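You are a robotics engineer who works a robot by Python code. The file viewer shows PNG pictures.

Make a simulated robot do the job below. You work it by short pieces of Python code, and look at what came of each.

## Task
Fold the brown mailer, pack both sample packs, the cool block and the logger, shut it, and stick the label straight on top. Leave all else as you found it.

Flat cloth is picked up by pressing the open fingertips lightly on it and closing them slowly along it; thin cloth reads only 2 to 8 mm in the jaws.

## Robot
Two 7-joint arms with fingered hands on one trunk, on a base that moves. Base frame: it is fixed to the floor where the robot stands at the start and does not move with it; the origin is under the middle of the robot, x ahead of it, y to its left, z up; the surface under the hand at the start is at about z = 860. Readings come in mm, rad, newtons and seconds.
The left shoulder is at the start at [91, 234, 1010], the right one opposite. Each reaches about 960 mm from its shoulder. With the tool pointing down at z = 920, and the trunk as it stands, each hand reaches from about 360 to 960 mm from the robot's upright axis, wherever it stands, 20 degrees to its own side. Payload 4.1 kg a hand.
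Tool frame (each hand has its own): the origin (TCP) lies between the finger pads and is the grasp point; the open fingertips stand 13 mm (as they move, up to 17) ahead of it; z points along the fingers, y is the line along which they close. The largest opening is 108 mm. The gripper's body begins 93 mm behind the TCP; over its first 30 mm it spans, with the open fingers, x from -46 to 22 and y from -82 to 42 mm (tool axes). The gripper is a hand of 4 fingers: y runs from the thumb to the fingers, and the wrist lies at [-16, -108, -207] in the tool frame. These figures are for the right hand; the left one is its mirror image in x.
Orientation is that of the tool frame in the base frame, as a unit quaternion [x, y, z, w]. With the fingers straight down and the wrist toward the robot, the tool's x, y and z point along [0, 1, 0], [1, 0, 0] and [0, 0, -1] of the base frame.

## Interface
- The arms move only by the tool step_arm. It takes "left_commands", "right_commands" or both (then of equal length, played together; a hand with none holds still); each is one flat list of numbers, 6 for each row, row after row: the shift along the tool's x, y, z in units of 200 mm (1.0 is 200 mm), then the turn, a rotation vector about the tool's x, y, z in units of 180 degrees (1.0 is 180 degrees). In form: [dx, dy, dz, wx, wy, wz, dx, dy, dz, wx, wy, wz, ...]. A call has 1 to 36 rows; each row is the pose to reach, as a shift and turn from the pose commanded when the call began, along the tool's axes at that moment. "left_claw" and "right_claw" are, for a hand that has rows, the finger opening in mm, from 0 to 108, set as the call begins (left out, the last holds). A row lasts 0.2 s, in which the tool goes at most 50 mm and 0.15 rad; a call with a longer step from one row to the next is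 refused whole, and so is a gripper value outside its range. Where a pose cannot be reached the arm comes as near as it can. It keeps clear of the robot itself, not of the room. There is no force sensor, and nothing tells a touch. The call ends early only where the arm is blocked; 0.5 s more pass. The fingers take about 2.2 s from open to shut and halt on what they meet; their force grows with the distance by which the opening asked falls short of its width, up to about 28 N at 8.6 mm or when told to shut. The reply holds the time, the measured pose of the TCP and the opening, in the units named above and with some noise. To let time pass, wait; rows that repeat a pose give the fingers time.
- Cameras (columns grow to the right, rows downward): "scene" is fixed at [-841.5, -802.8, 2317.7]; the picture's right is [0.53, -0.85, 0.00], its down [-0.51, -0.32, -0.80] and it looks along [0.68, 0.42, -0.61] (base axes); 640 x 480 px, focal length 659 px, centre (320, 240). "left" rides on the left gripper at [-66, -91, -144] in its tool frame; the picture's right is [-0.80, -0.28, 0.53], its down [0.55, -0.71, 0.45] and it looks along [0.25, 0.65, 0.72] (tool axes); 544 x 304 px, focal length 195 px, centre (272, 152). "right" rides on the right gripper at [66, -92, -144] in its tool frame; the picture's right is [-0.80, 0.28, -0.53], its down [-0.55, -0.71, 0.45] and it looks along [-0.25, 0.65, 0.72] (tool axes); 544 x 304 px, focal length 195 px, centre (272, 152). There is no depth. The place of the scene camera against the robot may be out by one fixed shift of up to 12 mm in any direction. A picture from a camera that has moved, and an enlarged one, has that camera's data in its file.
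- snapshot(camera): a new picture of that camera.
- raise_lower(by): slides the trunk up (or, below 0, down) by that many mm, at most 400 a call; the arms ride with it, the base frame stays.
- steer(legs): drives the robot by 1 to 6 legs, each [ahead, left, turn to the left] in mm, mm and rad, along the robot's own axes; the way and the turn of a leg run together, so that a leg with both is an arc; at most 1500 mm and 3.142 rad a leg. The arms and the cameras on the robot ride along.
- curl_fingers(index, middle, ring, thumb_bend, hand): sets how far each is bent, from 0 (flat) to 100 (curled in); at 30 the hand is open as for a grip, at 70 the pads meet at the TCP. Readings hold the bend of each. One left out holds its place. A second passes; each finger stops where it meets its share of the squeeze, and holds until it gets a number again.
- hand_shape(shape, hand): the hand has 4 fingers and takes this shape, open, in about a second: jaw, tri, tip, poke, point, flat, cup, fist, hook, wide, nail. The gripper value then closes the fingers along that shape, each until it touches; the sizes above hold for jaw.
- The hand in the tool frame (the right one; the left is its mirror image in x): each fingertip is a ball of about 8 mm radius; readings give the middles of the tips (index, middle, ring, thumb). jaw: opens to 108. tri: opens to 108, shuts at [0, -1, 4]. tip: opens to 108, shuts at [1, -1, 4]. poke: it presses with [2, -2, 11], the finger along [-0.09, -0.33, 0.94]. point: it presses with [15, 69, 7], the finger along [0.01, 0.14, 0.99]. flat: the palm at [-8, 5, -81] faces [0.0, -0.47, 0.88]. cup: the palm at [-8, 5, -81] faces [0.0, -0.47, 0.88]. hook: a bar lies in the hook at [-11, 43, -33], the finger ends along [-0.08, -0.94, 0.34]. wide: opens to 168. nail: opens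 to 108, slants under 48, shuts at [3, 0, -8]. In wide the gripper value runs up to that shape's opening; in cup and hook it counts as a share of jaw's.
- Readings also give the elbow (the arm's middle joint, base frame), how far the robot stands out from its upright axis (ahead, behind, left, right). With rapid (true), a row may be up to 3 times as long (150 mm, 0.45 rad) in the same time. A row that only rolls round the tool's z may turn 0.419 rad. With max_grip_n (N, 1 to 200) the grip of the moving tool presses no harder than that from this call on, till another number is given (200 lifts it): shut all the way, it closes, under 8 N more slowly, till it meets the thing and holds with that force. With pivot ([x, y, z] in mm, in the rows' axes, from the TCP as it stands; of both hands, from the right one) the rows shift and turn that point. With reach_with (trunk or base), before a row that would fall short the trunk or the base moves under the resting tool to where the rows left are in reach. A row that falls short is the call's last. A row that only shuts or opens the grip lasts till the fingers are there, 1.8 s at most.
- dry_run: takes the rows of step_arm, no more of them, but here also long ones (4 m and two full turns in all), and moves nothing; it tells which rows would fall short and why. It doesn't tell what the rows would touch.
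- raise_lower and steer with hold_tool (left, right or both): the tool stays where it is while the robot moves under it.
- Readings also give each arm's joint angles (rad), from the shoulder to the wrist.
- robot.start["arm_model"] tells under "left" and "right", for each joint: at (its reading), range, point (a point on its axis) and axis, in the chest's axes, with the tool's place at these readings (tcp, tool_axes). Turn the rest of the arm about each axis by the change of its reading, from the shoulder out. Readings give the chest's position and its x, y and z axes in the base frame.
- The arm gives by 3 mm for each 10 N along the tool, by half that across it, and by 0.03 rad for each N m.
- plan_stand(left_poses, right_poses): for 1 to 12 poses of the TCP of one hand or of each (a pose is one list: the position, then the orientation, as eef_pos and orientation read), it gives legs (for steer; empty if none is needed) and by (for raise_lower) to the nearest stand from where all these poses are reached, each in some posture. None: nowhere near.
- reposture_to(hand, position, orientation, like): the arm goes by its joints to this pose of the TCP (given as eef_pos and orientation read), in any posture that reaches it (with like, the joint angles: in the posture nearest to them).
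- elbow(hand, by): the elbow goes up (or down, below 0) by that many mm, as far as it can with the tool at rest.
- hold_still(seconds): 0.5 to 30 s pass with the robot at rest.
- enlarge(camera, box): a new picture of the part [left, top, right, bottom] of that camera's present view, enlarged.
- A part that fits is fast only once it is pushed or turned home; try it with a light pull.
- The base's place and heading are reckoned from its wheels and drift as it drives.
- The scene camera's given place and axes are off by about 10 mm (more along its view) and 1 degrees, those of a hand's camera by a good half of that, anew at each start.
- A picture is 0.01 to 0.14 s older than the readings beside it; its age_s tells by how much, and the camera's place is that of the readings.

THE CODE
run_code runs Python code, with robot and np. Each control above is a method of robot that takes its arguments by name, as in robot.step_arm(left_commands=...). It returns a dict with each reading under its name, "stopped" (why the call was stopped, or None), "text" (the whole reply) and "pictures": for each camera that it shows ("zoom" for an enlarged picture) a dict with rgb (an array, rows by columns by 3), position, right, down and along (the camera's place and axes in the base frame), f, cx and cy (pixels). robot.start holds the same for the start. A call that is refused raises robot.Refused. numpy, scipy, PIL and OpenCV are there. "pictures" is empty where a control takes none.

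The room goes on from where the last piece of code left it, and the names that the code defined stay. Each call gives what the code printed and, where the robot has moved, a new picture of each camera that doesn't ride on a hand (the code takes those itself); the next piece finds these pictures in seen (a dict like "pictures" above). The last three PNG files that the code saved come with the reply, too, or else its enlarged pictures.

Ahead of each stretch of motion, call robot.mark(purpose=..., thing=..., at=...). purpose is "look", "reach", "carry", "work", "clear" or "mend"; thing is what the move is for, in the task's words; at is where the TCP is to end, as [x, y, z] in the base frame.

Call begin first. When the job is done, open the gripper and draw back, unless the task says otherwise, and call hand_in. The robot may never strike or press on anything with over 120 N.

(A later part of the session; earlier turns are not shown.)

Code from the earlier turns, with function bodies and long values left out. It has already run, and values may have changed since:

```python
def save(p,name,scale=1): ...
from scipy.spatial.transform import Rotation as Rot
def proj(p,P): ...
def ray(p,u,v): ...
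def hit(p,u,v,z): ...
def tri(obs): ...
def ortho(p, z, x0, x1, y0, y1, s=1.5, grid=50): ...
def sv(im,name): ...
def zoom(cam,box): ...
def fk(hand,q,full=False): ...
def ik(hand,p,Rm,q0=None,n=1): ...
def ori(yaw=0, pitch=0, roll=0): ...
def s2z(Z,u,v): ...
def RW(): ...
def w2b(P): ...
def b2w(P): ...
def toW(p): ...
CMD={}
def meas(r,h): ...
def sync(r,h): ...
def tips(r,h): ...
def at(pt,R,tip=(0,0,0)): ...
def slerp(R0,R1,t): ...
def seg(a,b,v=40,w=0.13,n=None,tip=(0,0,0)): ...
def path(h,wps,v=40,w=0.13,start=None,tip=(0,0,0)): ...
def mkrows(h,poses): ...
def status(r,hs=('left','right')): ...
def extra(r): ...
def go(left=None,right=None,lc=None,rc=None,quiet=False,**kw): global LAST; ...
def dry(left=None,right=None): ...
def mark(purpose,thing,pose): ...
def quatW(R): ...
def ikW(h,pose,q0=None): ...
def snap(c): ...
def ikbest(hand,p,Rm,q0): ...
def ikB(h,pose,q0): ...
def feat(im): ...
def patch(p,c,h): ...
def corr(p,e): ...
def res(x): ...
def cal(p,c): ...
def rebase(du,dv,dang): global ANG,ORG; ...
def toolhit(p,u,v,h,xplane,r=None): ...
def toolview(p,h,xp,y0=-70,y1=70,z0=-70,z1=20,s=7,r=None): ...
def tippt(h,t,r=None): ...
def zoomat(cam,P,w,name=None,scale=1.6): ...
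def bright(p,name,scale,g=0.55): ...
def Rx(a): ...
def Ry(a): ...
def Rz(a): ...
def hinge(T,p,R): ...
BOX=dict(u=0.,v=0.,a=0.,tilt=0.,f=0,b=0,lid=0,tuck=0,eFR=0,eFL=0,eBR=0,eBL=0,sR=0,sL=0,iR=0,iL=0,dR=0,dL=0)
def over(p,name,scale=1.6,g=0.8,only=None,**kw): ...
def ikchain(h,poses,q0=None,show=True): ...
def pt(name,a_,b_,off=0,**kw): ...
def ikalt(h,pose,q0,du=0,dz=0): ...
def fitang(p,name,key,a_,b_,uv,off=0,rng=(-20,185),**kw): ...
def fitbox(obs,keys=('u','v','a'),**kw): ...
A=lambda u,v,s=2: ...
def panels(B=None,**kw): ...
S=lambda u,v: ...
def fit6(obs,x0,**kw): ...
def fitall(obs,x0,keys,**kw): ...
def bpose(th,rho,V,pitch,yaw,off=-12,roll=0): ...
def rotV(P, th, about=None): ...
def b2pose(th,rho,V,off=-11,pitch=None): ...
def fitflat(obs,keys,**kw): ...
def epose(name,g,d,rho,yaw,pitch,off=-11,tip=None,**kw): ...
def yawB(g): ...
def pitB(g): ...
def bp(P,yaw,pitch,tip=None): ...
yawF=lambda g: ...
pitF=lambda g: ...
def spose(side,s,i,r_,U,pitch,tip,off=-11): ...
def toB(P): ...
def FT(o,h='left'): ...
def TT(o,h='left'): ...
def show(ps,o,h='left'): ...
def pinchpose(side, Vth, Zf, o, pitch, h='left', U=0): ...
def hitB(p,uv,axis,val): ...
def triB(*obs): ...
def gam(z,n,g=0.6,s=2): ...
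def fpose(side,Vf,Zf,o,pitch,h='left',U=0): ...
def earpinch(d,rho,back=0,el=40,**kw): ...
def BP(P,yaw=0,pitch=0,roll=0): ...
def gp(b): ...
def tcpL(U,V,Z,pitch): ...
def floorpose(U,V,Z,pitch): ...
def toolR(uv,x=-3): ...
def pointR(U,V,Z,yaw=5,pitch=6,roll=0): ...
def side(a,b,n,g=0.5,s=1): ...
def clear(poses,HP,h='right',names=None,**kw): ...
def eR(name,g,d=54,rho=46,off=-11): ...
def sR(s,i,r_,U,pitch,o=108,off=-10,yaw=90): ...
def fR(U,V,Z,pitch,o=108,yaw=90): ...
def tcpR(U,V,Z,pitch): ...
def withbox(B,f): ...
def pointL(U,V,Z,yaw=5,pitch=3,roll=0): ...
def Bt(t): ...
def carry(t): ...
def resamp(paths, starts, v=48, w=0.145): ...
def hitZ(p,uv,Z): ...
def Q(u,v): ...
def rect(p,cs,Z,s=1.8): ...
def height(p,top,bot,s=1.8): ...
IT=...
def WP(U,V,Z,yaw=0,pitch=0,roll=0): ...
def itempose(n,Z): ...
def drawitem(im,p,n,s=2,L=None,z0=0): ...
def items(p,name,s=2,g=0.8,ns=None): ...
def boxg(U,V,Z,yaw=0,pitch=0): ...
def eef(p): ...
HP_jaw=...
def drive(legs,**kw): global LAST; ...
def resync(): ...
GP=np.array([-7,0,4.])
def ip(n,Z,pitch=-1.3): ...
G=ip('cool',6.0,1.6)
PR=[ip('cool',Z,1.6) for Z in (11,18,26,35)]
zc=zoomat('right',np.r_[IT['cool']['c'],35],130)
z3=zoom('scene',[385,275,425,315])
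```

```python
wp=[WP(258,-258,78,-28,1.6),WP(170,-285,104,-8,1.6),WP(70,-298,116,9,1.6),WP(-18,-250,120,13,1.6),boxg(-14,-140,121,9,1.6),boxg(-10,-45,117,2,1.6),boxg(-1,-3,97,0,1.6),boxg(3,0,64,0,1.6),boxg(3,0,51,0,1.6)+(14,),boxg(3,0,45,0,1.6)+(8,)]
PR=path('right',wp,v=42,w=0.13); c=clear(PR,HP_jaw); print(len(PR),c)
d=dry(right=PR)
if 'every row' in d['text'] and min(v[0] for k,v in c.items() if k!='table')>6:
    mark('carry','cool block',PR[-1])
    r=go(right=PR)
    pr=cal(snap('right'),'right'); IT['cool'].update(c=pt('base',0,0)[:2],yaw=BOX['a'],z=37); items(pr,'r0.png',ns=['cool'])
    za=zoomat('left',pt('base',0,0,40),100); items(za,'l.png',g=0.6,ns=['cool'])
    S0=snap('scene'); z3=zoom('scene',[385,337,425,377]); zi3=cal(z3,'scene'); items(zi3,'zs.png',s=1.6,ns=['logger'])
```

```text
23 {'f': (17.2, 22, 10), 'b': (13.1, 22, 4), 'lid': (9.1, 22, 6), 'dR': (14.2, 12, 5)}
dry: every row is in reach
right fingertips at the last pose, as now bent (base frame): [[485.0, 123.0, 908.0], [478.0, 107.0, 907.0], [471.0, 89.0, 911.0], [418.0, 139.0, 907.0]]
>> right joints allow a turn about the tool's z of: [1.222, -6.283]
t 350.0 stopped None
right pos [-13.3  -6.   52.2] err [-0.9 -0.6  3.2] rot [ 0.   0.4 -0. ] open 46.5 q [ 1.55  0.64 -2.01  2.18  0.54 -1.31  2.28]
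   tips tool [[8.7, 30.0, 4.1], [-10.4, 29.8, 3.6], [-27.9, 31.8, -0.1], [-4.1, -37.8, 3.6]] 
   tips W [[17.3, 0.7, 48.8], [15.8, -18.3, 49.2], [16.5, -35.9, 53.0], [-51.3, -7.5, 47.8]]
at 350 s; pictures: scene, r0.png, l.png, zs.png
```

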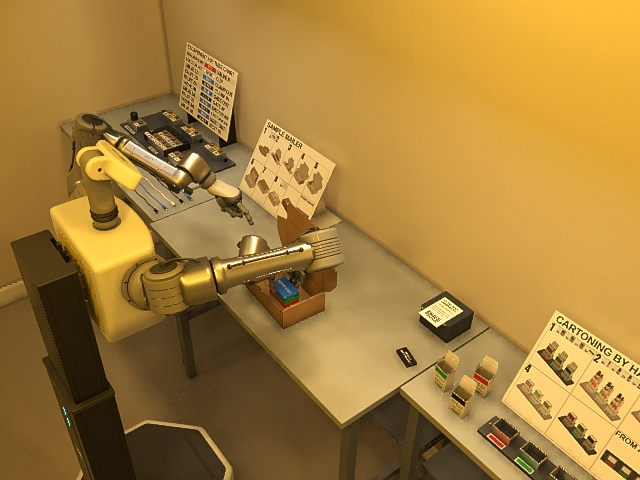

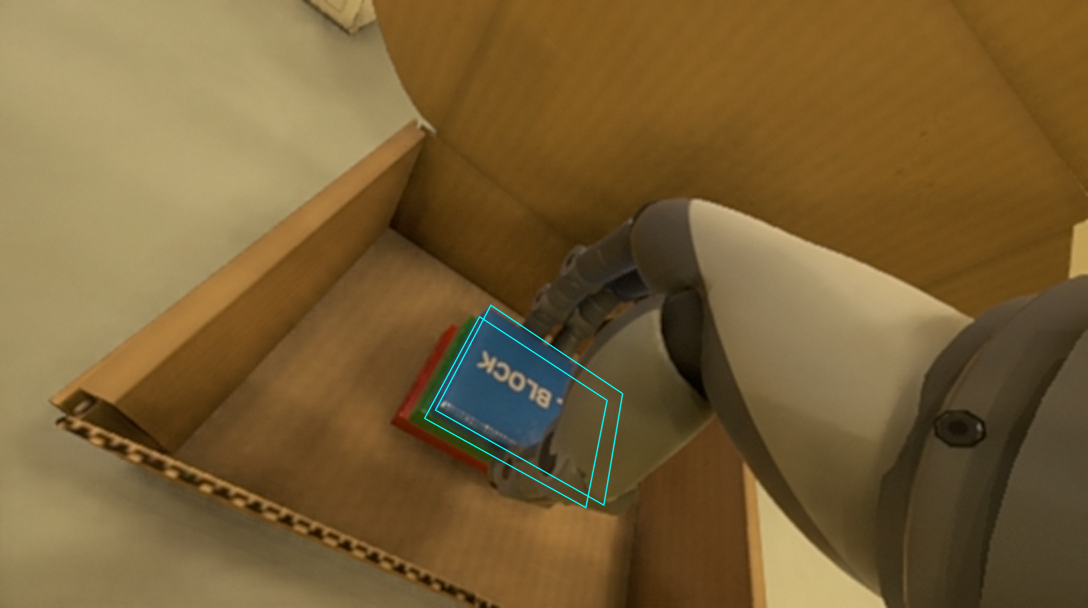

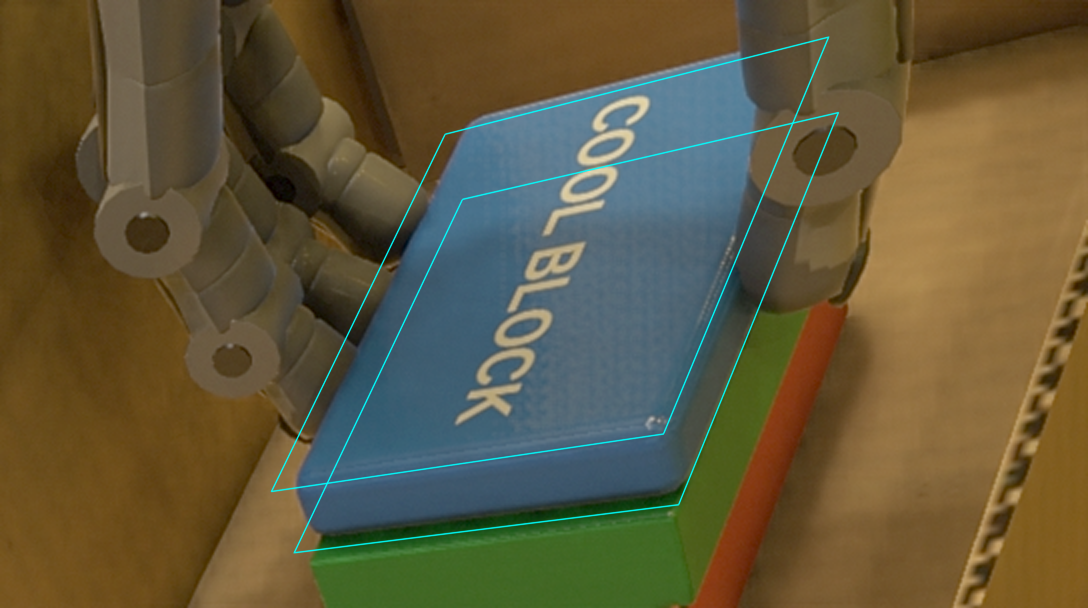

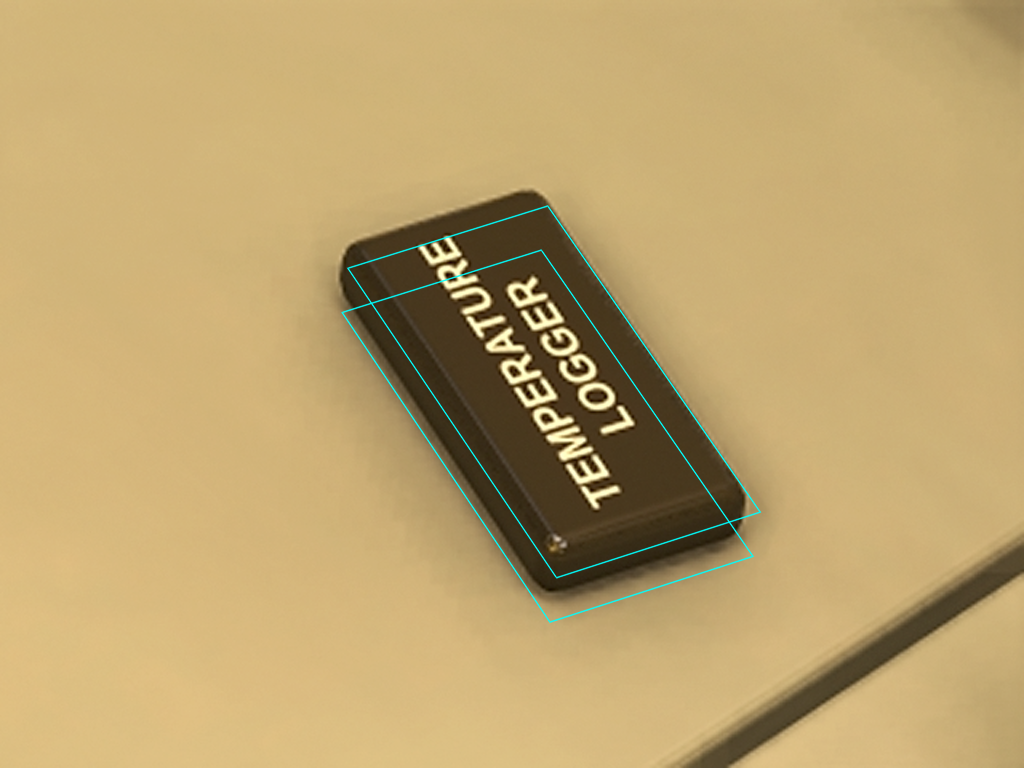

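```python
IT['logger'].update(c=np.array([121,-438.]),h=11.5)
GP=np.array([-5,0,4.])
wp=[WP(*(CMD['right'][0]+[0,0,26]),BOX['a'],1.6),boxg(-5,-8,100,0,1.6),boxg(-13,-60,110,1,1.6),boxg(-15,-150,110,2,1.6),WP(-25,-260,104,-4,1.6),WP(20,-350,84,-9,1.6),WP(85,-415,60,-14,1.6),ip('logger',42,1.6)]
PR=[CMD['right']]*2+path('right',wp,v=47,w=0.145); c=clear(PR[2:],HP_jaw); print(len(PR),c)
d=dry(right=PR+[ip('logger',5,1.6)])
if 'every row' in d['text'] and min(v[0] for k,v in c.items() if k!='table')>6:
    mark('reach','logger',ip('logger',6,1.6))
    r=go(right=PR,rc=66,max_grip_n=200)
    zc=zoomat('right',np.r_[IT['logger']['c'],8],150); items(zc,'zc.png',ns=['logger'])
    za=zoomat('left',pt('base',0,0,40),100); items(za,'l.png',g=0.6,ns=['cool'])
    S0=snap('scene'); z3=zoom('scene',[385,337,425,377]); zi3=cal(z3,'scene'); items(zi3,'zs.png',s=1.6,ns=['logger'])
```

```text
18 {'b': (22.8, 0, 4), 'lid': (9.5, 0, 6), 'dR': (20.8, 6, 5), 'sR': (23.7, 4, 1), 'iR': (21.7, 4, 9)}
dry: every row is in reach
right fingertips at the last pose, as now bent (base frame): [[466.0, -331.0, 866.0], [455.0, -346.0, 866.0], [445.0, -362.0, 870.0], [403.0, -302.0, 866.0]]
>> right joints allow a turn about the tool's z of: [2.443, -1.745]
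t 355.6 stopped None
right pos [ 123.9 -433.2   44.8] err [ 1.7 -0.  -1.2] rot [-0.2  0.2  0.1] open 65.4 q [ 1.4   1.28 -2.1   1.67  0.54 -0.52  1.8 ]
   tips tool [[9.2, 40.3, 5.0], [-9.6, 40.0, 4.6], [-28.2, 40.8, -0.1], [-4.9, -40.5, 2.6]] 
   tips W [[165.3, -435.1, 40.8], [160.0, -453.1, 41.2], [155.8, -471.2, 46.0], [83.6, -427.2, 41.2]]
at 356 s; pictures: scene, zc.png, l.png, zs.png
```

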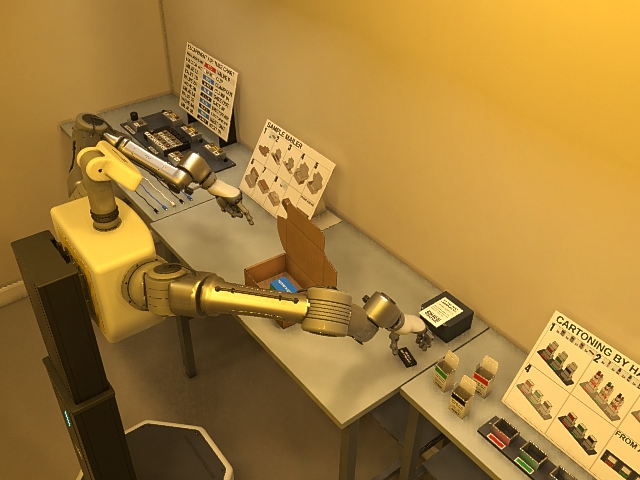

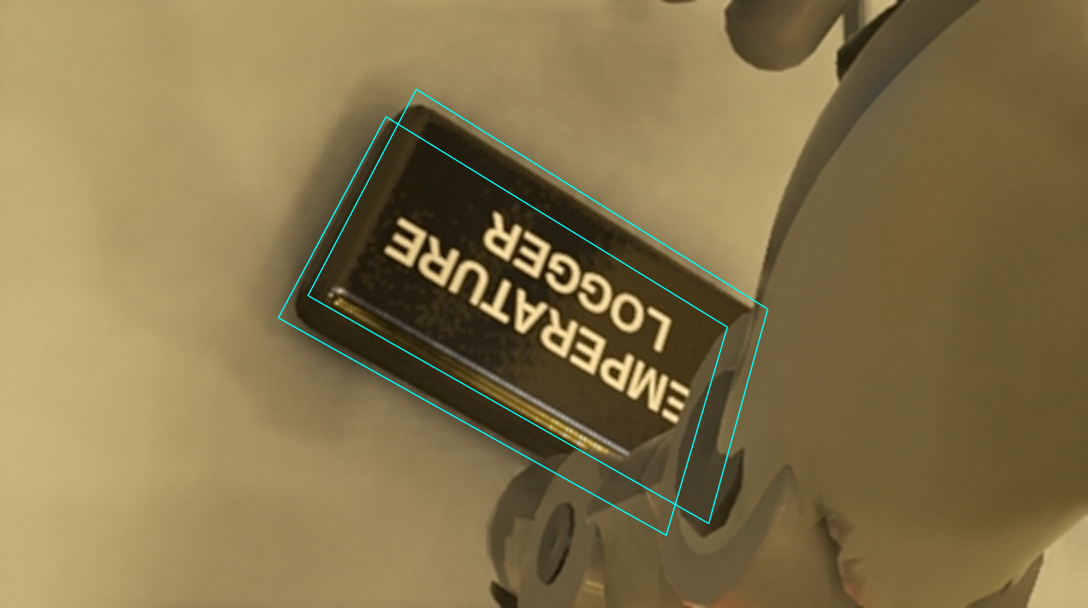

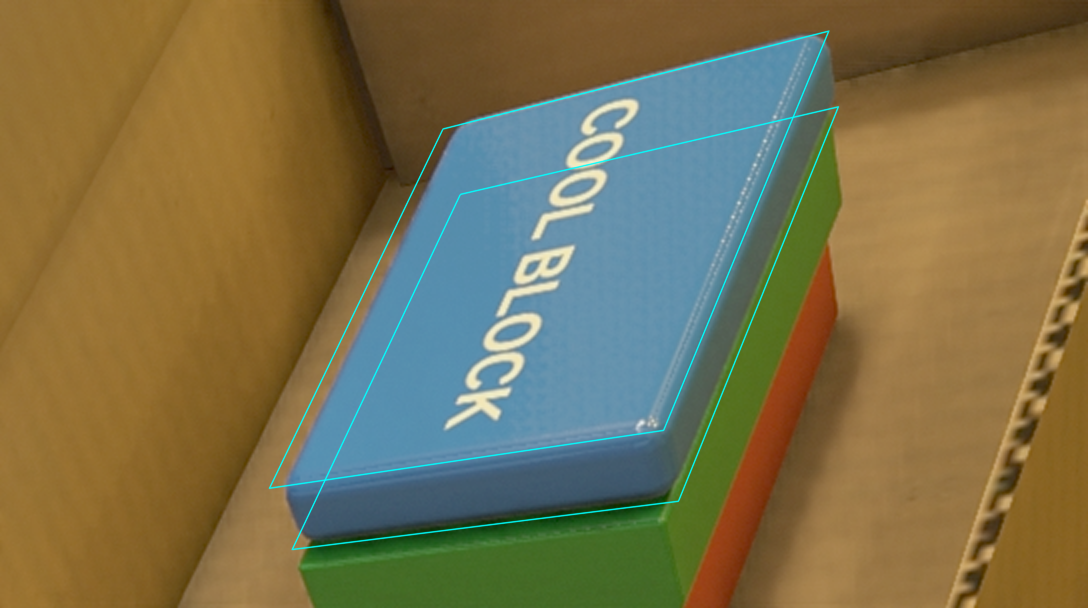

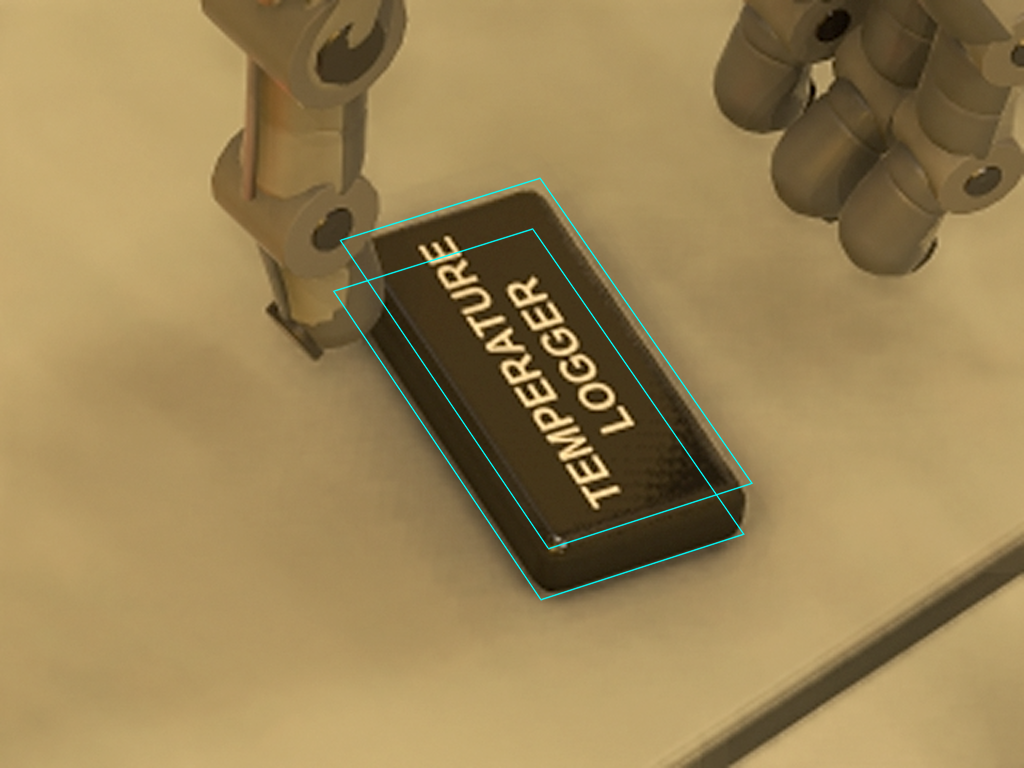

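```python
IT['logger']['c']+=[-0.5,-1]
PR=[ip('logger',Z,2.0) for Z in (31,19,11,6.8)]
mark('reach','logger',PR[-1])
r=go(right=PR,rc=47)
r=go(right=[PR[-1]]*4,rc=0,max_grip_n=18)
if 22<r['right_gripper_width']<36:
    mark('carry','logger',boxg(0,0,61))
    r=go(right=[ip('logger',Z,2.0) for Z in (12,19,27,36)])
zc=zoomat('right',np.r_[IT['logger']['c'],35],130); gam(zc,'zc.png',0.6)
S0=snap('scene'); z3=zoom('scene',[385,333,425,373]); save(z3,'zs0.png',1.6)
```

```text
>> right joints allow a turn about the tool's z of: [2.269, -1.745]
t 356.8 stopped None
right pos [ 122.8 -433.3   13.2] err [1.1 0.9 2.4] rot [ 0.2  0.2 -0. ] open 45.1 q [ 1.3   1.25 -2.05  1.61  0.45 -0.51  1.85]
   tips tool [[8.3, 28.9, 3.5], [-10.1, 30.5, 3.9], [-27.8, 32.5, 0.5], [-1.2, -29.7, 3.3]] 
   tips W [[152.9, -433.0, 10.6], [149.6, -451.2, 10.2], [146.6, -468.8, 13.6], [93.9, -426.5, 9.0]]
>> right joints allow a turn about the tool's z of: [2.269, -1.745]
t 358.7 stopped None
right pos [ 122.6 -433.3   13.3] err [0.9 0.8 2.5] rot [ 0.1  0.5 -0. ] open 29.6 q [ 1.3   1.25 -2.05  1.61  0.46 -0.51  1.84]
   tips tool [[8.7, 19.1, 4.3], [-9.8, 19.6, 4.1], [-27.6, 19.3, -0.3], [-1.9, -27.9, 2.9]] 
   tips W [[143.4, -430.1, 9.5], [138.9, -448.1, 9.7], [133.8, -465.1, 14.1], [95.3, -427.7, 9.7]]
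>> right joints allow a turn about the tool's z of: [2.443, -1.745]
t 360.7 stopped None
right pos [ 123.1 -432.6   40.5] err [1.4 1.5 0.5] rot [ 0.1  0.1 -0. ] open 29.1 q [ 1.36  1.28 -2.08  1.66  0.5  -0.52  1.82]
   tips tool [[7.9, 20.5, 4.0], [-9.8, 19.6, 4.1], [-27.6, 19.3, -0.3], [-2.1, -26.2, 2.8]] 
   tips W [[145.1, -430.5, 37.2], [139.4, -447.4, 37.0], [134.3, -464.4, 41.4], [97.4, -427.7, 36.9]]
at 361 s; pictures: scene, zc.png, zs0.png
```

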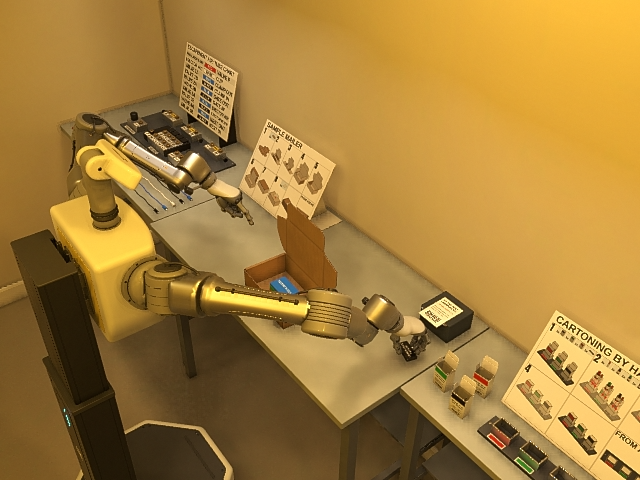

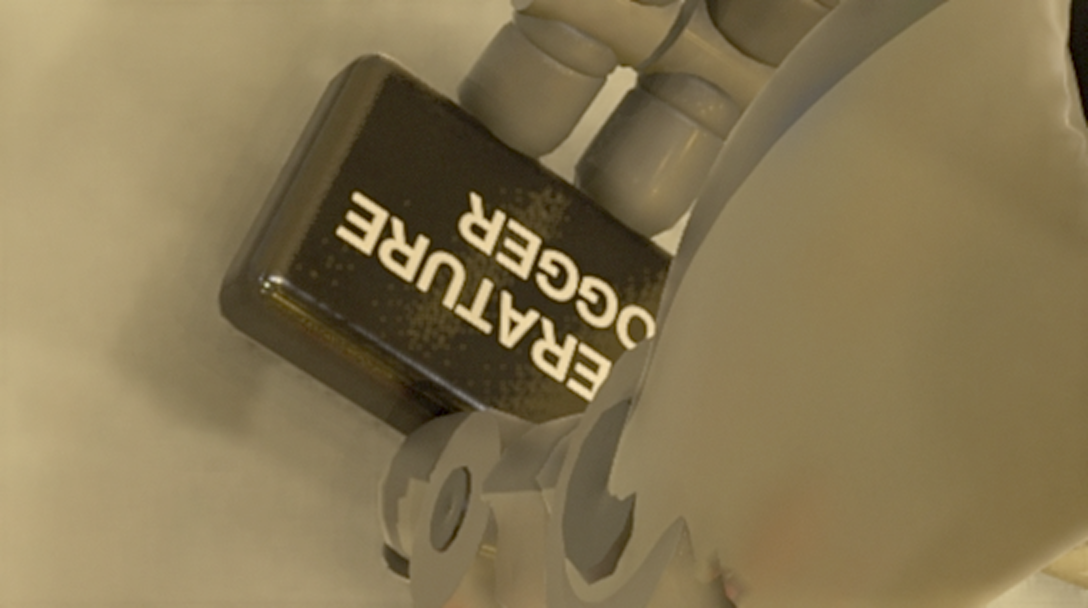

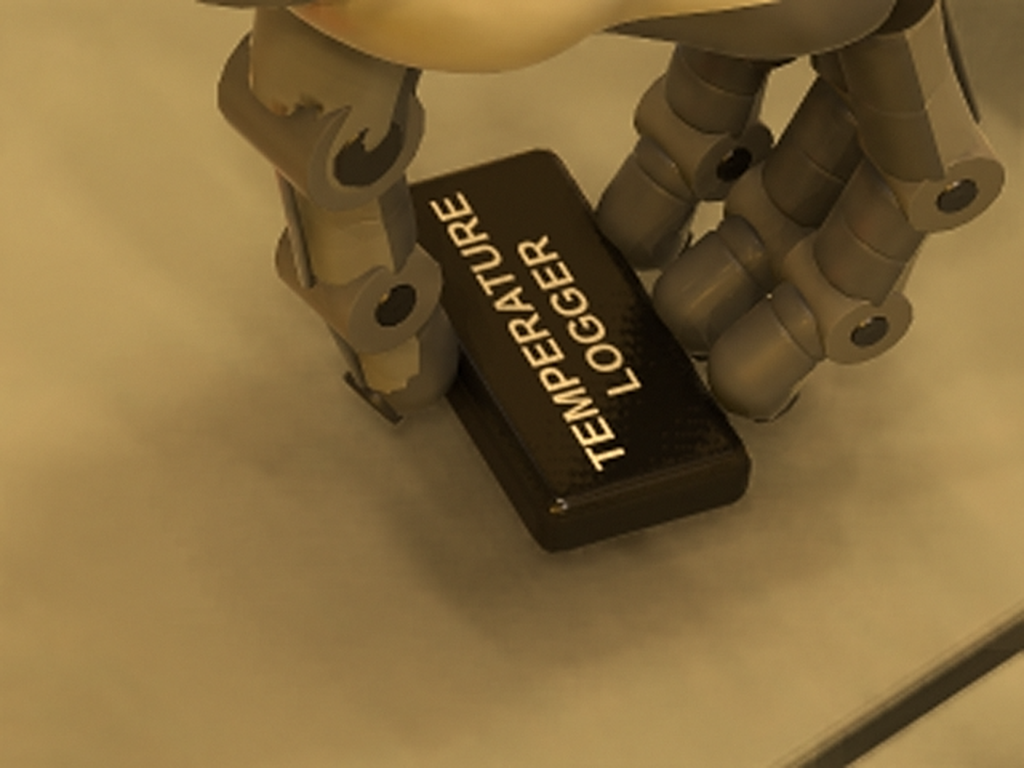

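```python
wp=[WP(95,-415,68,-13,2),WP(25,-345,98,-8,2),WP(-22,-255,114,-3,2),boxg(-12,-140,118,1,2),boxg(-6,-45,114,0,2),boxg(1,-3,96,0,2),boxg(3,0,74,0,2),boxg(3,0,65,0,2)+(10,),boxg(3,0,60,0,2)+(6,)]
PR=path('right',wp,v=44,w=0.13); c=clear(PR,HP_jaw); print(len(PR),c)
d=dry(right=PR)
if 'every row' in d['text'] and min(v[0] for k,v in c.items() if k!='table')>6:
    mark('carry','logger',PR[-1])
    r=go(right=PR)
    pr=cal(snap('right'),'right'); IT['logger'].update(c=pt('base',0,0)[:2],yaw=BOX['a'],z=51.5); items(pr,'r0.png',ns=['logger'])
    za=zoomat('left',pt('base',0,0,50),100); items(za,'l.png',g=0.6,ns=['logger'])
```

```text
18 {'f': (20.5, 17, 10), 'b': (16.6, 17, 4), 'lid': (9.7, 17, 5), 'dR': (18.3, 8, 5)}
dry: every row is in reach
right fingertips at the last pose, as now bent (base frame): [[475.0, 125.0, 922.0], [468.0, 108.0, 922.0], [459.0, 92.0, 926.0], [429.0, 134.0, 922.0]]
>> right joints allow a turn about the tool's z of: [1.047, -5.934]
t 364.8 stopped None
right pos [-12.4  -6.2  66.5] err [0.2 1.1 2.5] rot [-0.1  0.   0.3] open 28.9 q [ 1.52  0.67 -1.95  2.2   0.54 -1.36  2.22]
   tips tool [[8.6, 19.7, 3.6], [-9.8, 19.6, 4.1], [-27.8, 18.8, 0.1], [-2.1, -26.2, 2.8]] 
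   tips W [[7.9, 1.1, 63.6], [6.7, -17.3, 63.1], [4.6, -35.2, 67.1], [-38.6, -6.7, 62.8]]
at 365 s; pictures: scene, r0.png, l.png
```

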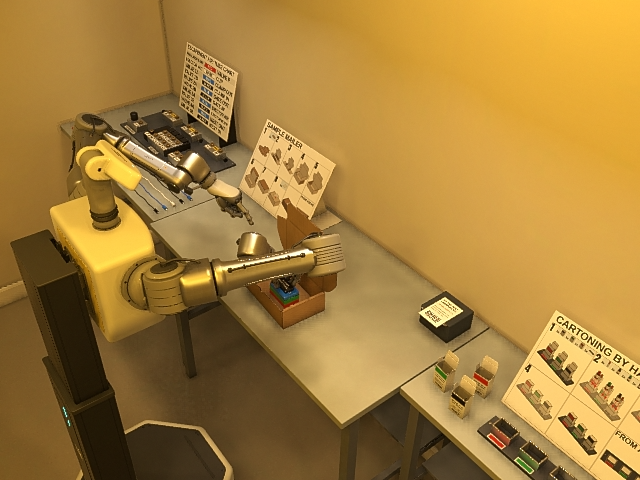

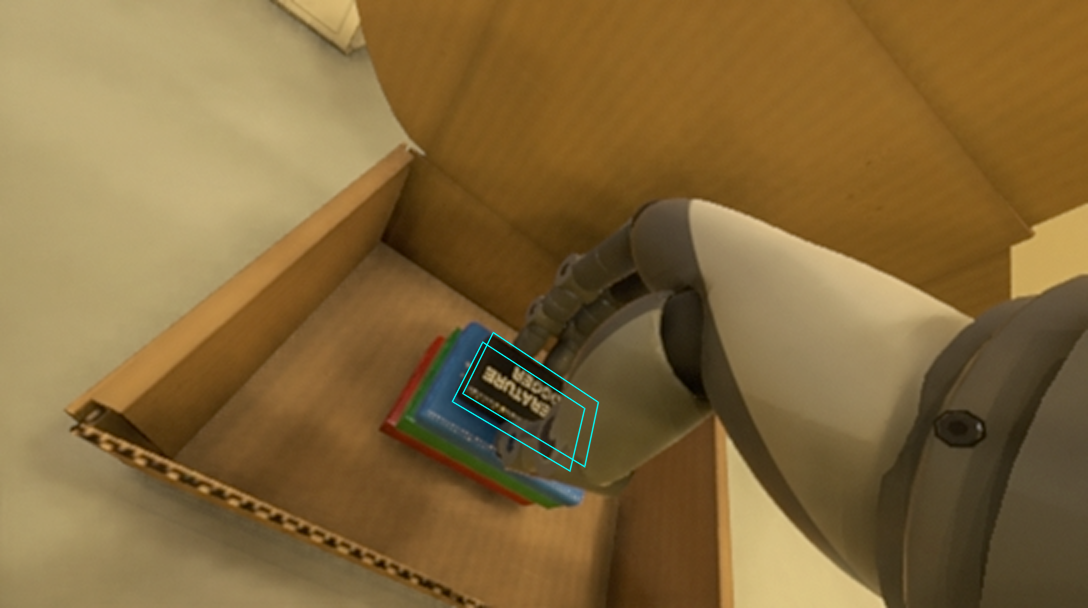

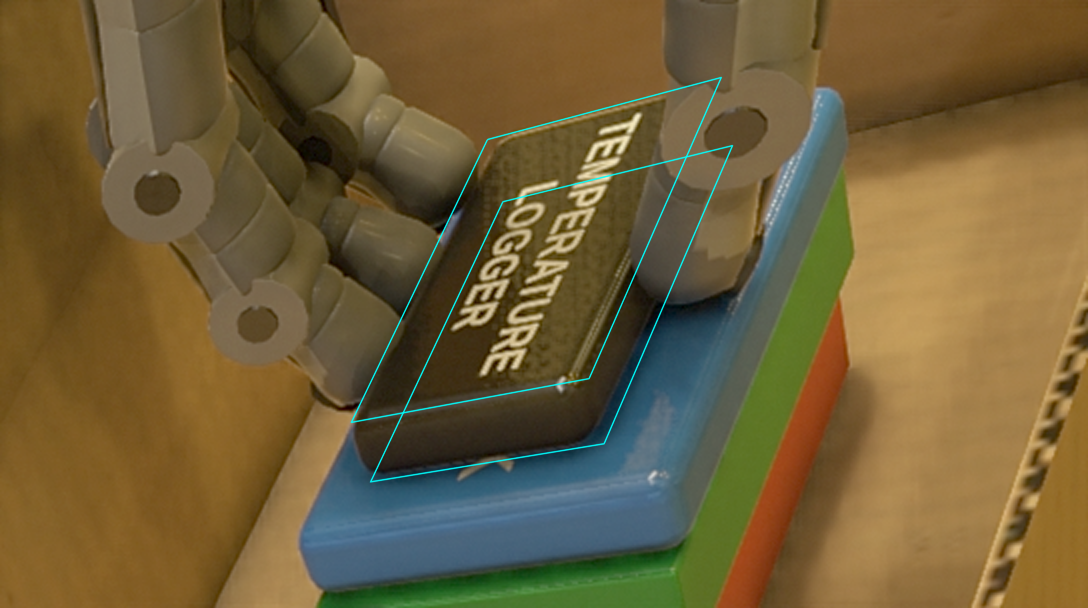

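```python
OQ=50; YQ=22; TQ=25
def Rlid(phi): 
    v=Rz(BOX['a'])@np.array([0,1,0.]); return Rot.from_rotvec(-np.radians(phi)*v).as_matrix()
def RQ(side,phi=0,yq=None,tq=None):
    s=1 if side=='R' else -1; yq=YQ if yq is None else yq; tq=TQ if tq is None else tq
    return Rlid(phi)@ori(BOX['a']+s*yq,0,s*(90-tq))
def hd(side): return 'right' if side=='R' else 'left'
def Qp(side,g,d=50,phi=0,l=95,off=-10,o=OQ,**k):
    s=-1 if side=='R' else 1
    return at(pt('d'+side,151+l,s*(106+d),off,lid=phi,**{'d'+side:g}),RQ(side,phi,**k),TT(o,hd(side)))
def Qn(side,V,n,l=95,phi=0,o=OQ,**k):   # thumb ball at |V|, n in front of the lid
    s=-1 if side=='R' else 1
    return at(pt('lid',151+l,s*V,n,lid=phi),RQ(side,phi,**k),TT(o,hd(side)))
def jawpts(o):
    f=7.5+o/2; t=6.3+o/2
    return np.array([[9,f,4,8.5],[-10,f,4,8.5],[-28,f,0,8.5],[9,30+0.33*o,-20,10],[-28,30+0.33*o,-24,10],[10,46+0.17*o,-50,11],[-30,46+0.17*o,-52,11],[12,42,-78,13],[-32,40,-78,13],[-3,-t,3,8.5],[-4,-(22+0.38*o),-22,10.5],[-5,-(38+0.2*o),-52,14],[0,-45,-85,20],[5,20,-100,20],[-28,20,-100,20],[-10,-10,-125,30],[-14,-50,-150,36],[-16,-108,-207,52],[66,-92,-144,22],[30,-75,-160,14]],float)
def tuckp(psi,pitch,o,d=50,V=10,phi=-1,off=-10):
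    return at(pt('tuck',301+d,V,off,lid=phi,tuck=psi),ori(BOX['a'],pitch),FT(o,'left'))
PIN=at(pt('tuck',301+52,10,0),ori(BOX['a'],20),[3,0,3.5])
wR=[boxg(3,0,63,0,2)+(3,),boxg(2,0,66,0,2)+(3,),boxg(-3,-8,100,0,2),BP((-18,-70,135),4,0,12),BP((-18,-160,165),10,0,32),BP((15,-222,178),17,0,52),BP((75,-222,180),22,0,65),Qn('R',190,-22),Qn('R',160,-18)]
PRq=path('right',wR,v=45,w=0.145); print(len(PRq),clear(PRq[2:],jawpts(50)))
GQ=(0,14,28,42,56,70,84,97)
SR=[Qp('R',g,phi=-1) for g in GQ]+[Qp('R',112,51,-1),Qp('R',126,55,-1)]
for p,g in zip(SR,GQ+(112,126)): print(g,toB(p[0]).round(),clear([p],jawpts(50),dR=g))
ikchain('right',PRq[3::3]+SR[::3]+[Qp('R',102,phi=f) for f in (0,25,50)])
wL=[WP(-40,235,200,-34,9),WP(-25,130,280,-18,15),(PIN[0]-62*PIN[1][:,2]+[-4,20,0],PIN[1]),(PIN[0]-25*PIN[1][:,2],PIN[1]),PIN]
PLq=path('left',wL,v=42,w=0.14); print(len(PLq),clear(PLq[:-2],jawpts(40),h='left'),clear(PLq[-1:],jawpts(40),h='left'))
FO=[tuckp(ps,p,36) for ps,p in((15,22),(40,28),(70,38),(100,48),(122,54))]
q=ikchain('left',PLq[1::3]+[PIN]+FO)
ikchain('left',[Qn('L',230,60),Qn('L',190,-22),Qp('L',50),Qp('L',102),Qp('L',102,phi=25),Qp('L',102,phi=50)],q0=q[-1])
```

```text
17 {'b': (20.8, 0, 3), 'lid': (10.3, 0, 5), 'dR': (6.3, 14, 9)}
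0 [ 118. -145.  176.] {'dR': (-0.1, 0, 9)}
14 [ 105. -147.  176.] {'dR': (-0.1, 0, 9)}
28 [  93. -145.  176.] {'dR': (-0.1, 0, 9)}
42 [  81. -140.  176.] {'lid': (23.6, 0, 0), 'dR': (-0.2, 0, 9)}
56 [  71. -133.  177.] {'lid': (11.6, 0, 0), 'dR': (-0.2, 0, 9)}
70 [  63. -123.  177.] {'lid': (2.7, 0, 0), 'dR': (-0.2, 0, 9)}
84 [  58. -112.  177.] {'lid': (-2.7, 0, 0), 'dR': (-0.2, 0, 9)}
97 [  56. -100.  177.] {'lid': (-5.1, 0, 0), 'dR': (-0.2, 0, 9)}
112 [ 55. -87. 177.] {'lid': (-5.5, 0, 0), 'dR': (-0.1, 0, 9)}
126 [ 56. -72. 177.] {'lid': (-5.1, 0, 0), 'dR': (-0.1, 0, 9)}
   [-19. -15. 104.] e0 margin 0.25 j4 [ 1.14  0.71 -1.46  2.26  0.5  -1.66  1.84]
   [ -40. -111.  145.] e0 margin 0.09 j4 [ 0.4   0.59 -0.46  2.42  0.53 -1.67  1.05]
   [ -35. -192.  169.] e0 margin 0.22 j4 [ 0.26  0.44  0.14  2.3   1.05 -1.66  0.67]
   [  14. -237.  179.] e0 margin 0.35 j6 [ 0.37  0.44  0.35  1.88  1.44 -1.66  0.48]
   [ 100. -200.  177.] e0 margin 0.41 j6 [ 0.58  0.39  0.29  1.54  1.42 -1.6   0.37]
   [  92. -165.  176.] e0 margin 0.43 j6 [ 0.55  0.34  0.25  1.62  1.38 -1.58  0.44]
   [  56. -157.  176.] e0 margin 0.42 j6 [ 0.47  0.32  0.25  1.77  1.39 -1.59  0.51]
   [  35. -127.  177.] e0 margin 0.43 j6 [ 0.42  0.28  0.22  1.89  1.34 -1.58  0.57]
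   [ 35. -88. 177.] e0 margin 0.46 j6 [ 0.43  0.22  0.16  1.92  1.27 -1.55  0.6 ]
   [  31. -111.  176.] e0 margin 0.45 j6 [ 0.41  0.25  0.2   1.92  1.31 -1.56  0.57]
   [  -8. -109.  158.] e0 margin 0.42 j4 [ 0.23  0.17  0.22  2.09  1.32 -1.42  0.15]
   [ -36. -107.  124.] e0 margin 0.39 j4 [ 0.08  0.07  0.27  2.12  1.45 -1.33 -0.42]
14 {'tuck': (23.8, 11, 0)} {'tuck': (14.5, 0, 2)}
   [-32. 253. 179.] e0 margin 0.15 j4 [ 1.73  1.47 -2.24  2.36  0.22 -0.4   1.5 ]
   [-32. 182. 240.] e0 margin 0.01 j4 [ 1.93  1.31 -2.25  2.5   0.24 -0.76  1.85]
   [ -9. 100. 295.] e0 margin 0.04 j4 [ 2.18  0.99 -2.24  2.47  0.46 -1.    2.19]
   [ 38.  11. 341.] e0 margin 0.27 j4 [ 2.38  0.65 -2.22  2.25  0.8  -1.01  2.38]
   [ 63. -10. 283.] e0 margin 0.35 j3 [ 2.24  0.55 -2.22  2.14  0.71 -1.04  2.43]
   [ 63. -10. 283.] e0 margin 0.35 j3 [ 2.24  0.55 -2.22  2.14  0.71 -1.04  2.43]
   [ 35. -16. 273.] e0 margin 0.30 j4 [ 2.25  0.51 -2.22  2.21  0.67 -1.14  2.53]
   [ 14. -14. 265.] e0 margin 0.22 j4 [ 2.21  0.47 -2.22  2.29  0.58 -1.33  2.63]
   [ -4. -13. 243.] e0 margin 0.18 j4 [ 2.03  0.4  -2.19  2.33  0.42 -1.7   2.67]
   [ -9. -13. 214.] e0 margin 0.05 j6 [ 1.89  0.29 -2.26  2.28  0.27 -1.96  2.71]
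   [ -5. -13. 193.] e0 margin 0.00 j6 [ 1.95  0.12 -2.42  2.22  0.36 -2.01  2.94]
   [ 45. 204. 176.] e0 margin 0.65 j3 [ 1.3   1.22 -1.92  1.68  0.48  0.65  2.07]
   [124. 158. 177.] e0 margin 0.62 j3 [ 1.36  0.99 -1.95  1.39  0.52  0.72  2.17]
   [ 67. 119. 177.] e0 margin 0.73 j3 [ 1.3   1.07 -1.83  1.67  0.52  0.49  2.08]
   [ 44.  80. 176.] e0 margin 0.73 j4 [ 1.25  1.05 -1.74  1.78  0.53  0.34  2.05]
   [  5.  83. 158.] e0 margin 0.59 j4 [ 0.78  1.04 -1.25  1.92  0.29  0.17  1.66]
   [-24.  84. 124.] e0 margin 0.61 j4 [ 0.44  0.9  -0.99  1.9   0.08  0.26  1.25]
at 365 s; pictures: none, as the robot has not moved
```

```python
PR=[boxg(3,0,62.5,0,2),boxg(3,0,64,0,2),boxg(2,0,84,0,2),boxg(-2,-4,112,0,2)]
mark('clear','logger',PR[-1])
r=go(right=PR,rc=52,max_grip_n=200,quiet=True)
za=zoomat('left',pt('base',0,0,50),100); items(za,'l0.png',g=0.6,ns=['logger'])
mark('reach','mailer lid flaps',Qn('R',190,-22))
r=drive([[-100,-45,0]])
r=robot.hand_shape(shape='jaw',hand='left'); LAST=r; extra(r); resync(); status(r)
pr=cal(snap('right'),'right'); over(pr,'r.png',2,g=0.7)
pl=cal(snap('left'),'left'); over(pl,'l.png',2,g=0.6)
```

```text
>> right joints allow a turn about the tool's z of: [1.047, -5.236]
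base [-163.9, 345.9, -0.357] [-667.    -7.5    0. ]
t 368.6 stopped None
left pos [-115.6  244.4  139.3] err [ 5.2 -0.9  1.3] rot [-0.   0.  -0.2] open 0.1 q [ 0.92  1.49 -1.26  2.31  0.95 -0.55  0.56]
   tips tool [[-15.4, 67.9, -0.7], [11.0, -7.6, -61.7], [26.7, -9.5, -67.6], [-10.6, 34.1, -29.5]] 
   tips W [[-78.5, 186.0, 146.4], [-117.0, 261.9, 200.0], [-107.7, 274.8, 205.5], [-100.8, 215.1, 171.9]]
right pos [-116.7  -53.8  118.1] err [3.9 0.1 2.1] rot [-0.   0.3 -0.5] open 51.6 q [ 1.6   0.73 -1.9   2.29  0.64 -1.38  2.21]
   tips tool [[8.8, 33.9, 3.8], [-9.7, 33.3, 3.4], [-29.0, 34.1, 0.0], [-2.9, -33.3, 3.7]] 
   tips W [[-82.1, -47.5, 115.3], [-84.1, -65.9, 115.7], [-84.8, -85.2, 119.2], [-150.0, -54.3, 113.4]]
t 369.6 stopped None
left pos [-115.8  244.4  139.7] err [0. 0. 0.] rot [0. 0. 0.] open 105.8 q [ 0.92  1.49 -1.26  2.31  0.95 -0.56  0.56]
   tips tool [[-9.5, 61.3, 3.3], [9.4, 56.5, 5.3], [28.2, 54.6, 2.6], [6.6, -56.7, 2.8]] 
   tips W [[-79.0, 194.4, 142.2], [-69.0, 211.0, 139.6], [-57.2, 225.8, 142.0], [-151.0, 288.6, 131.6]]
right pos [-117.   -53.6  118.5] err [0. 0. 1.] rot [0. 0. 0.] open 51.6 q [ 1.6   0.73 -1.9   2.29  0.64 -1.38  2.21]
   tips tool [[8.8, 33.9, 3.8], [-9.7, 33.3, 3.4], [-29.0, 34.1, 0.0], [-2.9, -33.3, 3.7]] 
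   tips W [[-82.4, -47.2, 115.7], [-84.4, -65.6, 116.1], [-85.1, -84.9, 119.6], [-150.3, -54.1, 113.8]]
at 370 s; pictures: scene, l0.png, r.png, l.png
```

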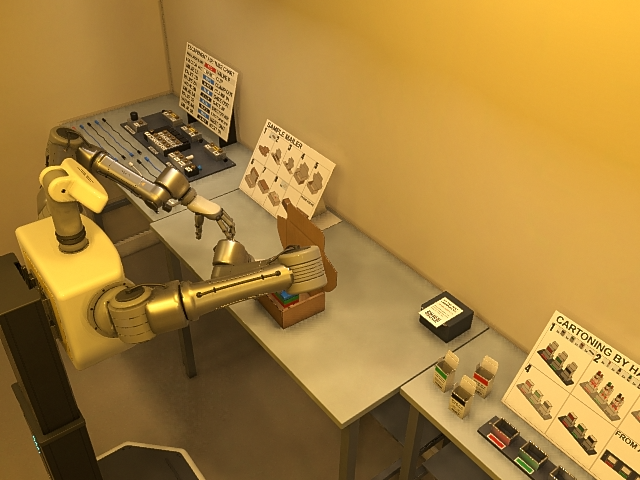

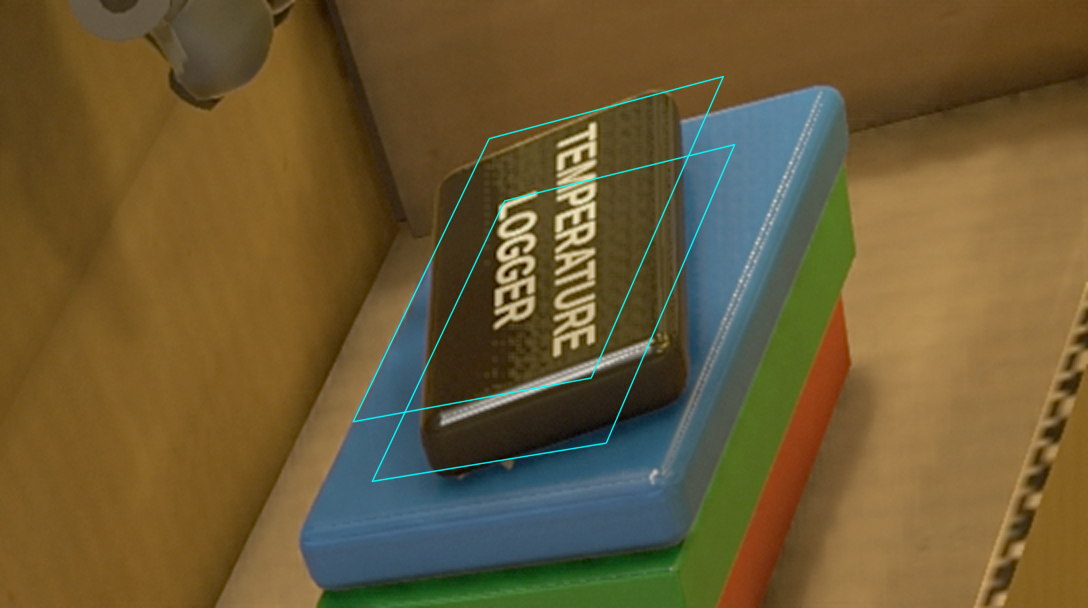

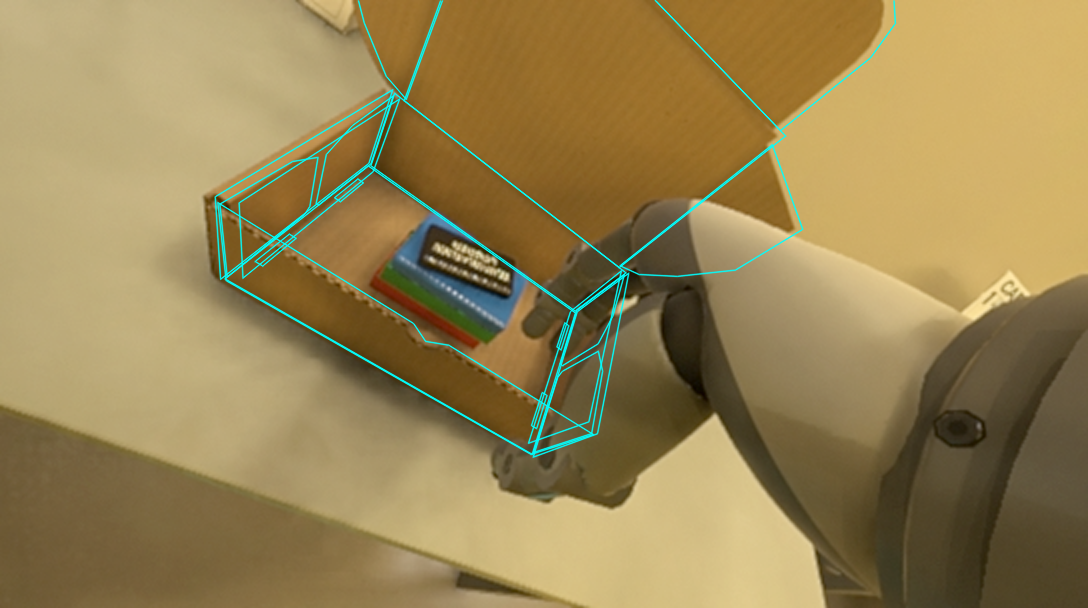

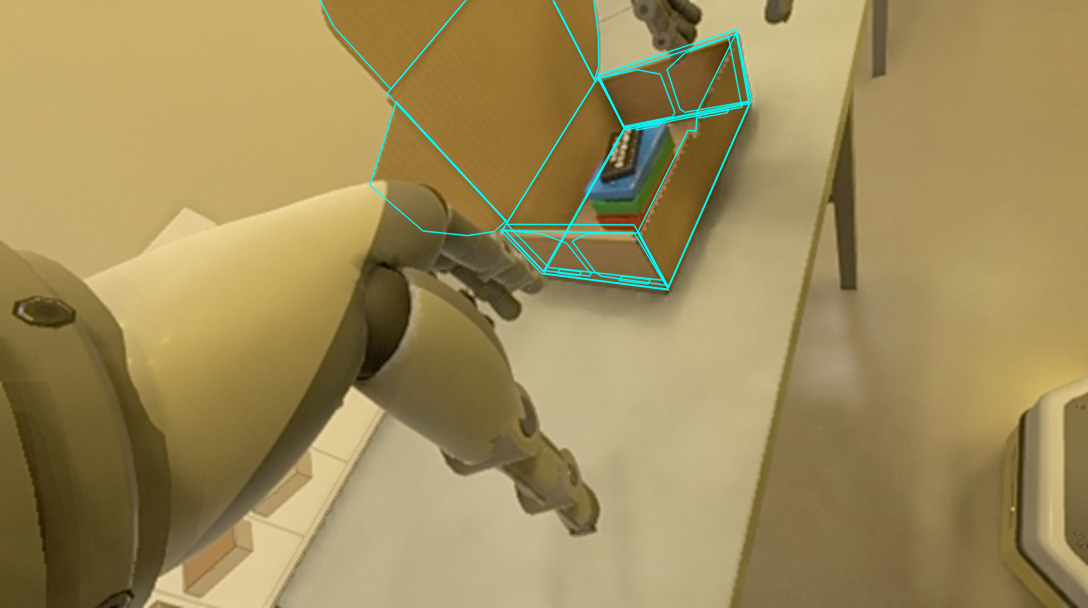

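```python
obs=[(pr,'sL',-78,192,A(205,196)),(pr,'base',-78,119,A(213,272)),(pr,'base',-78,-119,A(533,455)),(pr,'lid',301,-107,A(777,131)),(pr,'dR',271,-172,A(795,229)),(pl,'base',-78,119,A(669,291)),(pl,'base',-78,-119,A(751,102)),(pl,'lid',301,107,A(388,94)),(pl,'dL',271,172,A(372,186))]
d=fitbox(obs,keys=('u','v','a','lid')); BOX.update(d)
OQ=56
def Qp(side,g,d=50,phi=0,l=95,off=-10,o=OQ,**k):
    s=-1 if side=='R' else 1
    return at(pt('d'+side,151+l,s*(106+d),off,lid=phi,**{'d'+side:g}),RQ(side,phi,**k),TT(o,hd(side)))
def Qn(side,V,n,l=95,phi=0,o=OQ,**k):
    s=-1 if side=='R' else 1
    return at(pt('lid',151+l,s*V,n,lid=phi),RQ(side,phi,**k),TT(o,hd(side)))
PH0=float(BOX['lid'])
def tuckp(psi,pitch,o,d=50,V=35,phi=PH0,off=-10):
    return at(pt('tuck',301+d,V,off,lid=phi,tuck=psi),ori(BOX['a'],pitch),FT(o,'left'))
PIN=at(pt('tuck',301+52,28,0),ori(BOX['a'],18),[3,0,3.5])
wR=[BP((-62,-125,145),9,0,20),BP((-15,-205,172),15,0,44),BP((55,-232,180),21,0,62),BP((105,-205,178),22,0,65),Qn('R',182,-22,phi=PH0)]
PRq=path('right',wR,v=45,w=0.145); print(len(PRq),clear(PRq,jawpts(56)))
GQ=(0,14,28,42,56,70,84,97)
SR=[Qp('R',g,phi=PH0) for g in GQ]+[Qp('R',112,51,PH0),Qp('R',126,55,PH0)]
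print([clear([p],jawpts(56),dR=g).get('lid') for p,g in zip(SR,GQ+(112,126))])
ikchain('right',PRq[1::3]+SR[::4]+[Qp('R',102,phi=f) for f in (0,25,50)])
wL=[WP(-85,205,205,-33,9),WP(-35,120,285,-17,14),(PIN[0]-66*PIN[1][:,2]+[-4,18,0],PIN[1]),(PIN[0]-28*PIN[1][:,2],PIN[1])]
PLq=path('left',wL,v=42,w=0.14); print(len(PLq),clear(PLq,jawpts(40),h='left'),clear([PIN],jawpts(40),h='left'))
FO=[tuckp(ps,p,36) for ps,p in((15,20),(40,25),(70,31),(100,37),(122,41))]
q=ikchain('left',PLq[1::3]+[PIN]+FO)
d=dry(left=PLq+[PIN]+FO,right=PRq+[PRq[-1]]*3+SR)
```

```text
{'u': np.float64(-16.0), 'v': np.float64(-8.5), 'a': np.float64(-3.1), 'lid': np.float64(0.6)} res [1.5 3.  0.5 3.2 2.6 2.  1.3 0.8 2.6]
12 {'dR': (14.0, 11, 9)}
[None, None, None, None, (16.5, 0, 0), (8.2, 0, 0), (2.9, 0, 0), (0.5, 0, 0), (0.0, 0, 0), (0.5, 0, 0)]
   [ -95. -104.  136.] e0 margin 0.26 j4 [ 1.76  0.96 -2.22  2.25  0.34 -0.8   2.36]
   [ -56. -185.  163.] e0 margin 0.51 j4 [ 1.46  1.3  -1.97  2.    0.25 -0.1   2.19]
   [   3. -233.  177.] e0 margin 0.65 j3 [ 1.33  1.21 -1.91  1.54  0.41  0.55  2.16]
   [  78. -219.  178.] e0 margin 0.61 j3 [ 1.31  0.94 -1.95  1.06  0.5   0.91  2.28]
   [  94. -159.  177.] e0 margin 0.64 j3 [ 1.33  0.86 -1.92  1.06  0.52  0.82  2.28]
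   [  48. -144.  176.] e0 margin 0.72 j3 [ 1.3   0.97 -1.84  1.35  0.5   0.64  2.2 ]
   [ 35. -97. 176.] e0 margin 0.79 j3 [ 1.28  0.95 -1.78  1.45  0.51  0.5   2.16]
   [  35. -106.  176.] e0 margin 0.77 j3 [ 1.29  0.96 -1.8   1.44  0.51  0.53  2.18]
   [  -5. -104.  159.] e0 margin 0.87 j4 [ 0.88  1.   -1.3   1.65  0.33  0.31  1.71]
   [ -34. -102.  126.] e0 margin 0.85 j4 [ 0.56  0.87 -0.98  1.67  0.16  0.35  1.26]
12 {'tuck': (15.1, 11, 0)} {'tuck': (15.2, 0, 2)}
   [-85. 205. 205.] e0 margin 0.24 j4 [ 1.79  1.41 -2.22  2.27  0.31 -0.41  1.54]
   [-48. 141. 265.] e0 margin 0.23 j4 [ 1.98  1.22 -2.23  2.28  0.4  -0.66  1.84]
   [ -1.  76. 315.] e0 margin 0.34 j4 [ 2.12  0.98 -2.2   2.17  0.61 -0.83  2.02]
   [ 42.  22. 328.] e0 margin 0.42 j3 [ 2.14  0.78 -2.15  2.    0.77 -0.92  2.08]
   [ 58.  12. 283.] e0 margin 0.41 j3 [ 2.04  0.72 -2.15  1.93  0.69 -0.92  2.13]
   [ 31.  14. 274.] e0 margin 0.41 j3 [ 2.03  0.74 -2.15  2.03  0.59 -1.02  2.21]
   [ 10.  15. 266.] e0 margin 0.39 j4 [ 2.    0.74 -2.16  2.12  0.45 -1.16  2.32]
   [ -9.  16. 245.] e0 margin 0.34 j4 [ 1.93  0.7  -2.2   2.18  0.29 -1.33  2.42]
   [-15.  16. 217.] e0 margin 0.35 j4 [ 1.82  0.65 -2.22  2.17  0.14 -1.5   2.47]
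   [-11.  16. 196.] e0 margin 0.35 j3 [ 1.73  0.62 -2.22  2.12  0.04 -1.58  2.47]
dry: every row is in reach
left fingertips at the last pose, as now bent (base frame): [[503.0, 119.0, 1093.0], [508.0, 138.0, 1089.0], [513.0, 155.0, 1091.0], [427.0, 169.0, 1016.0]]
right fingertips at the last pose, as now bent (base frame): [[505.0, 44.0, 1044.0], [504.0, 36.0, 1027.0], [505.0, 25.0, 1012.0], [437.0, 39.0, 1033.0]]
at 370 s; pictures: scene
```

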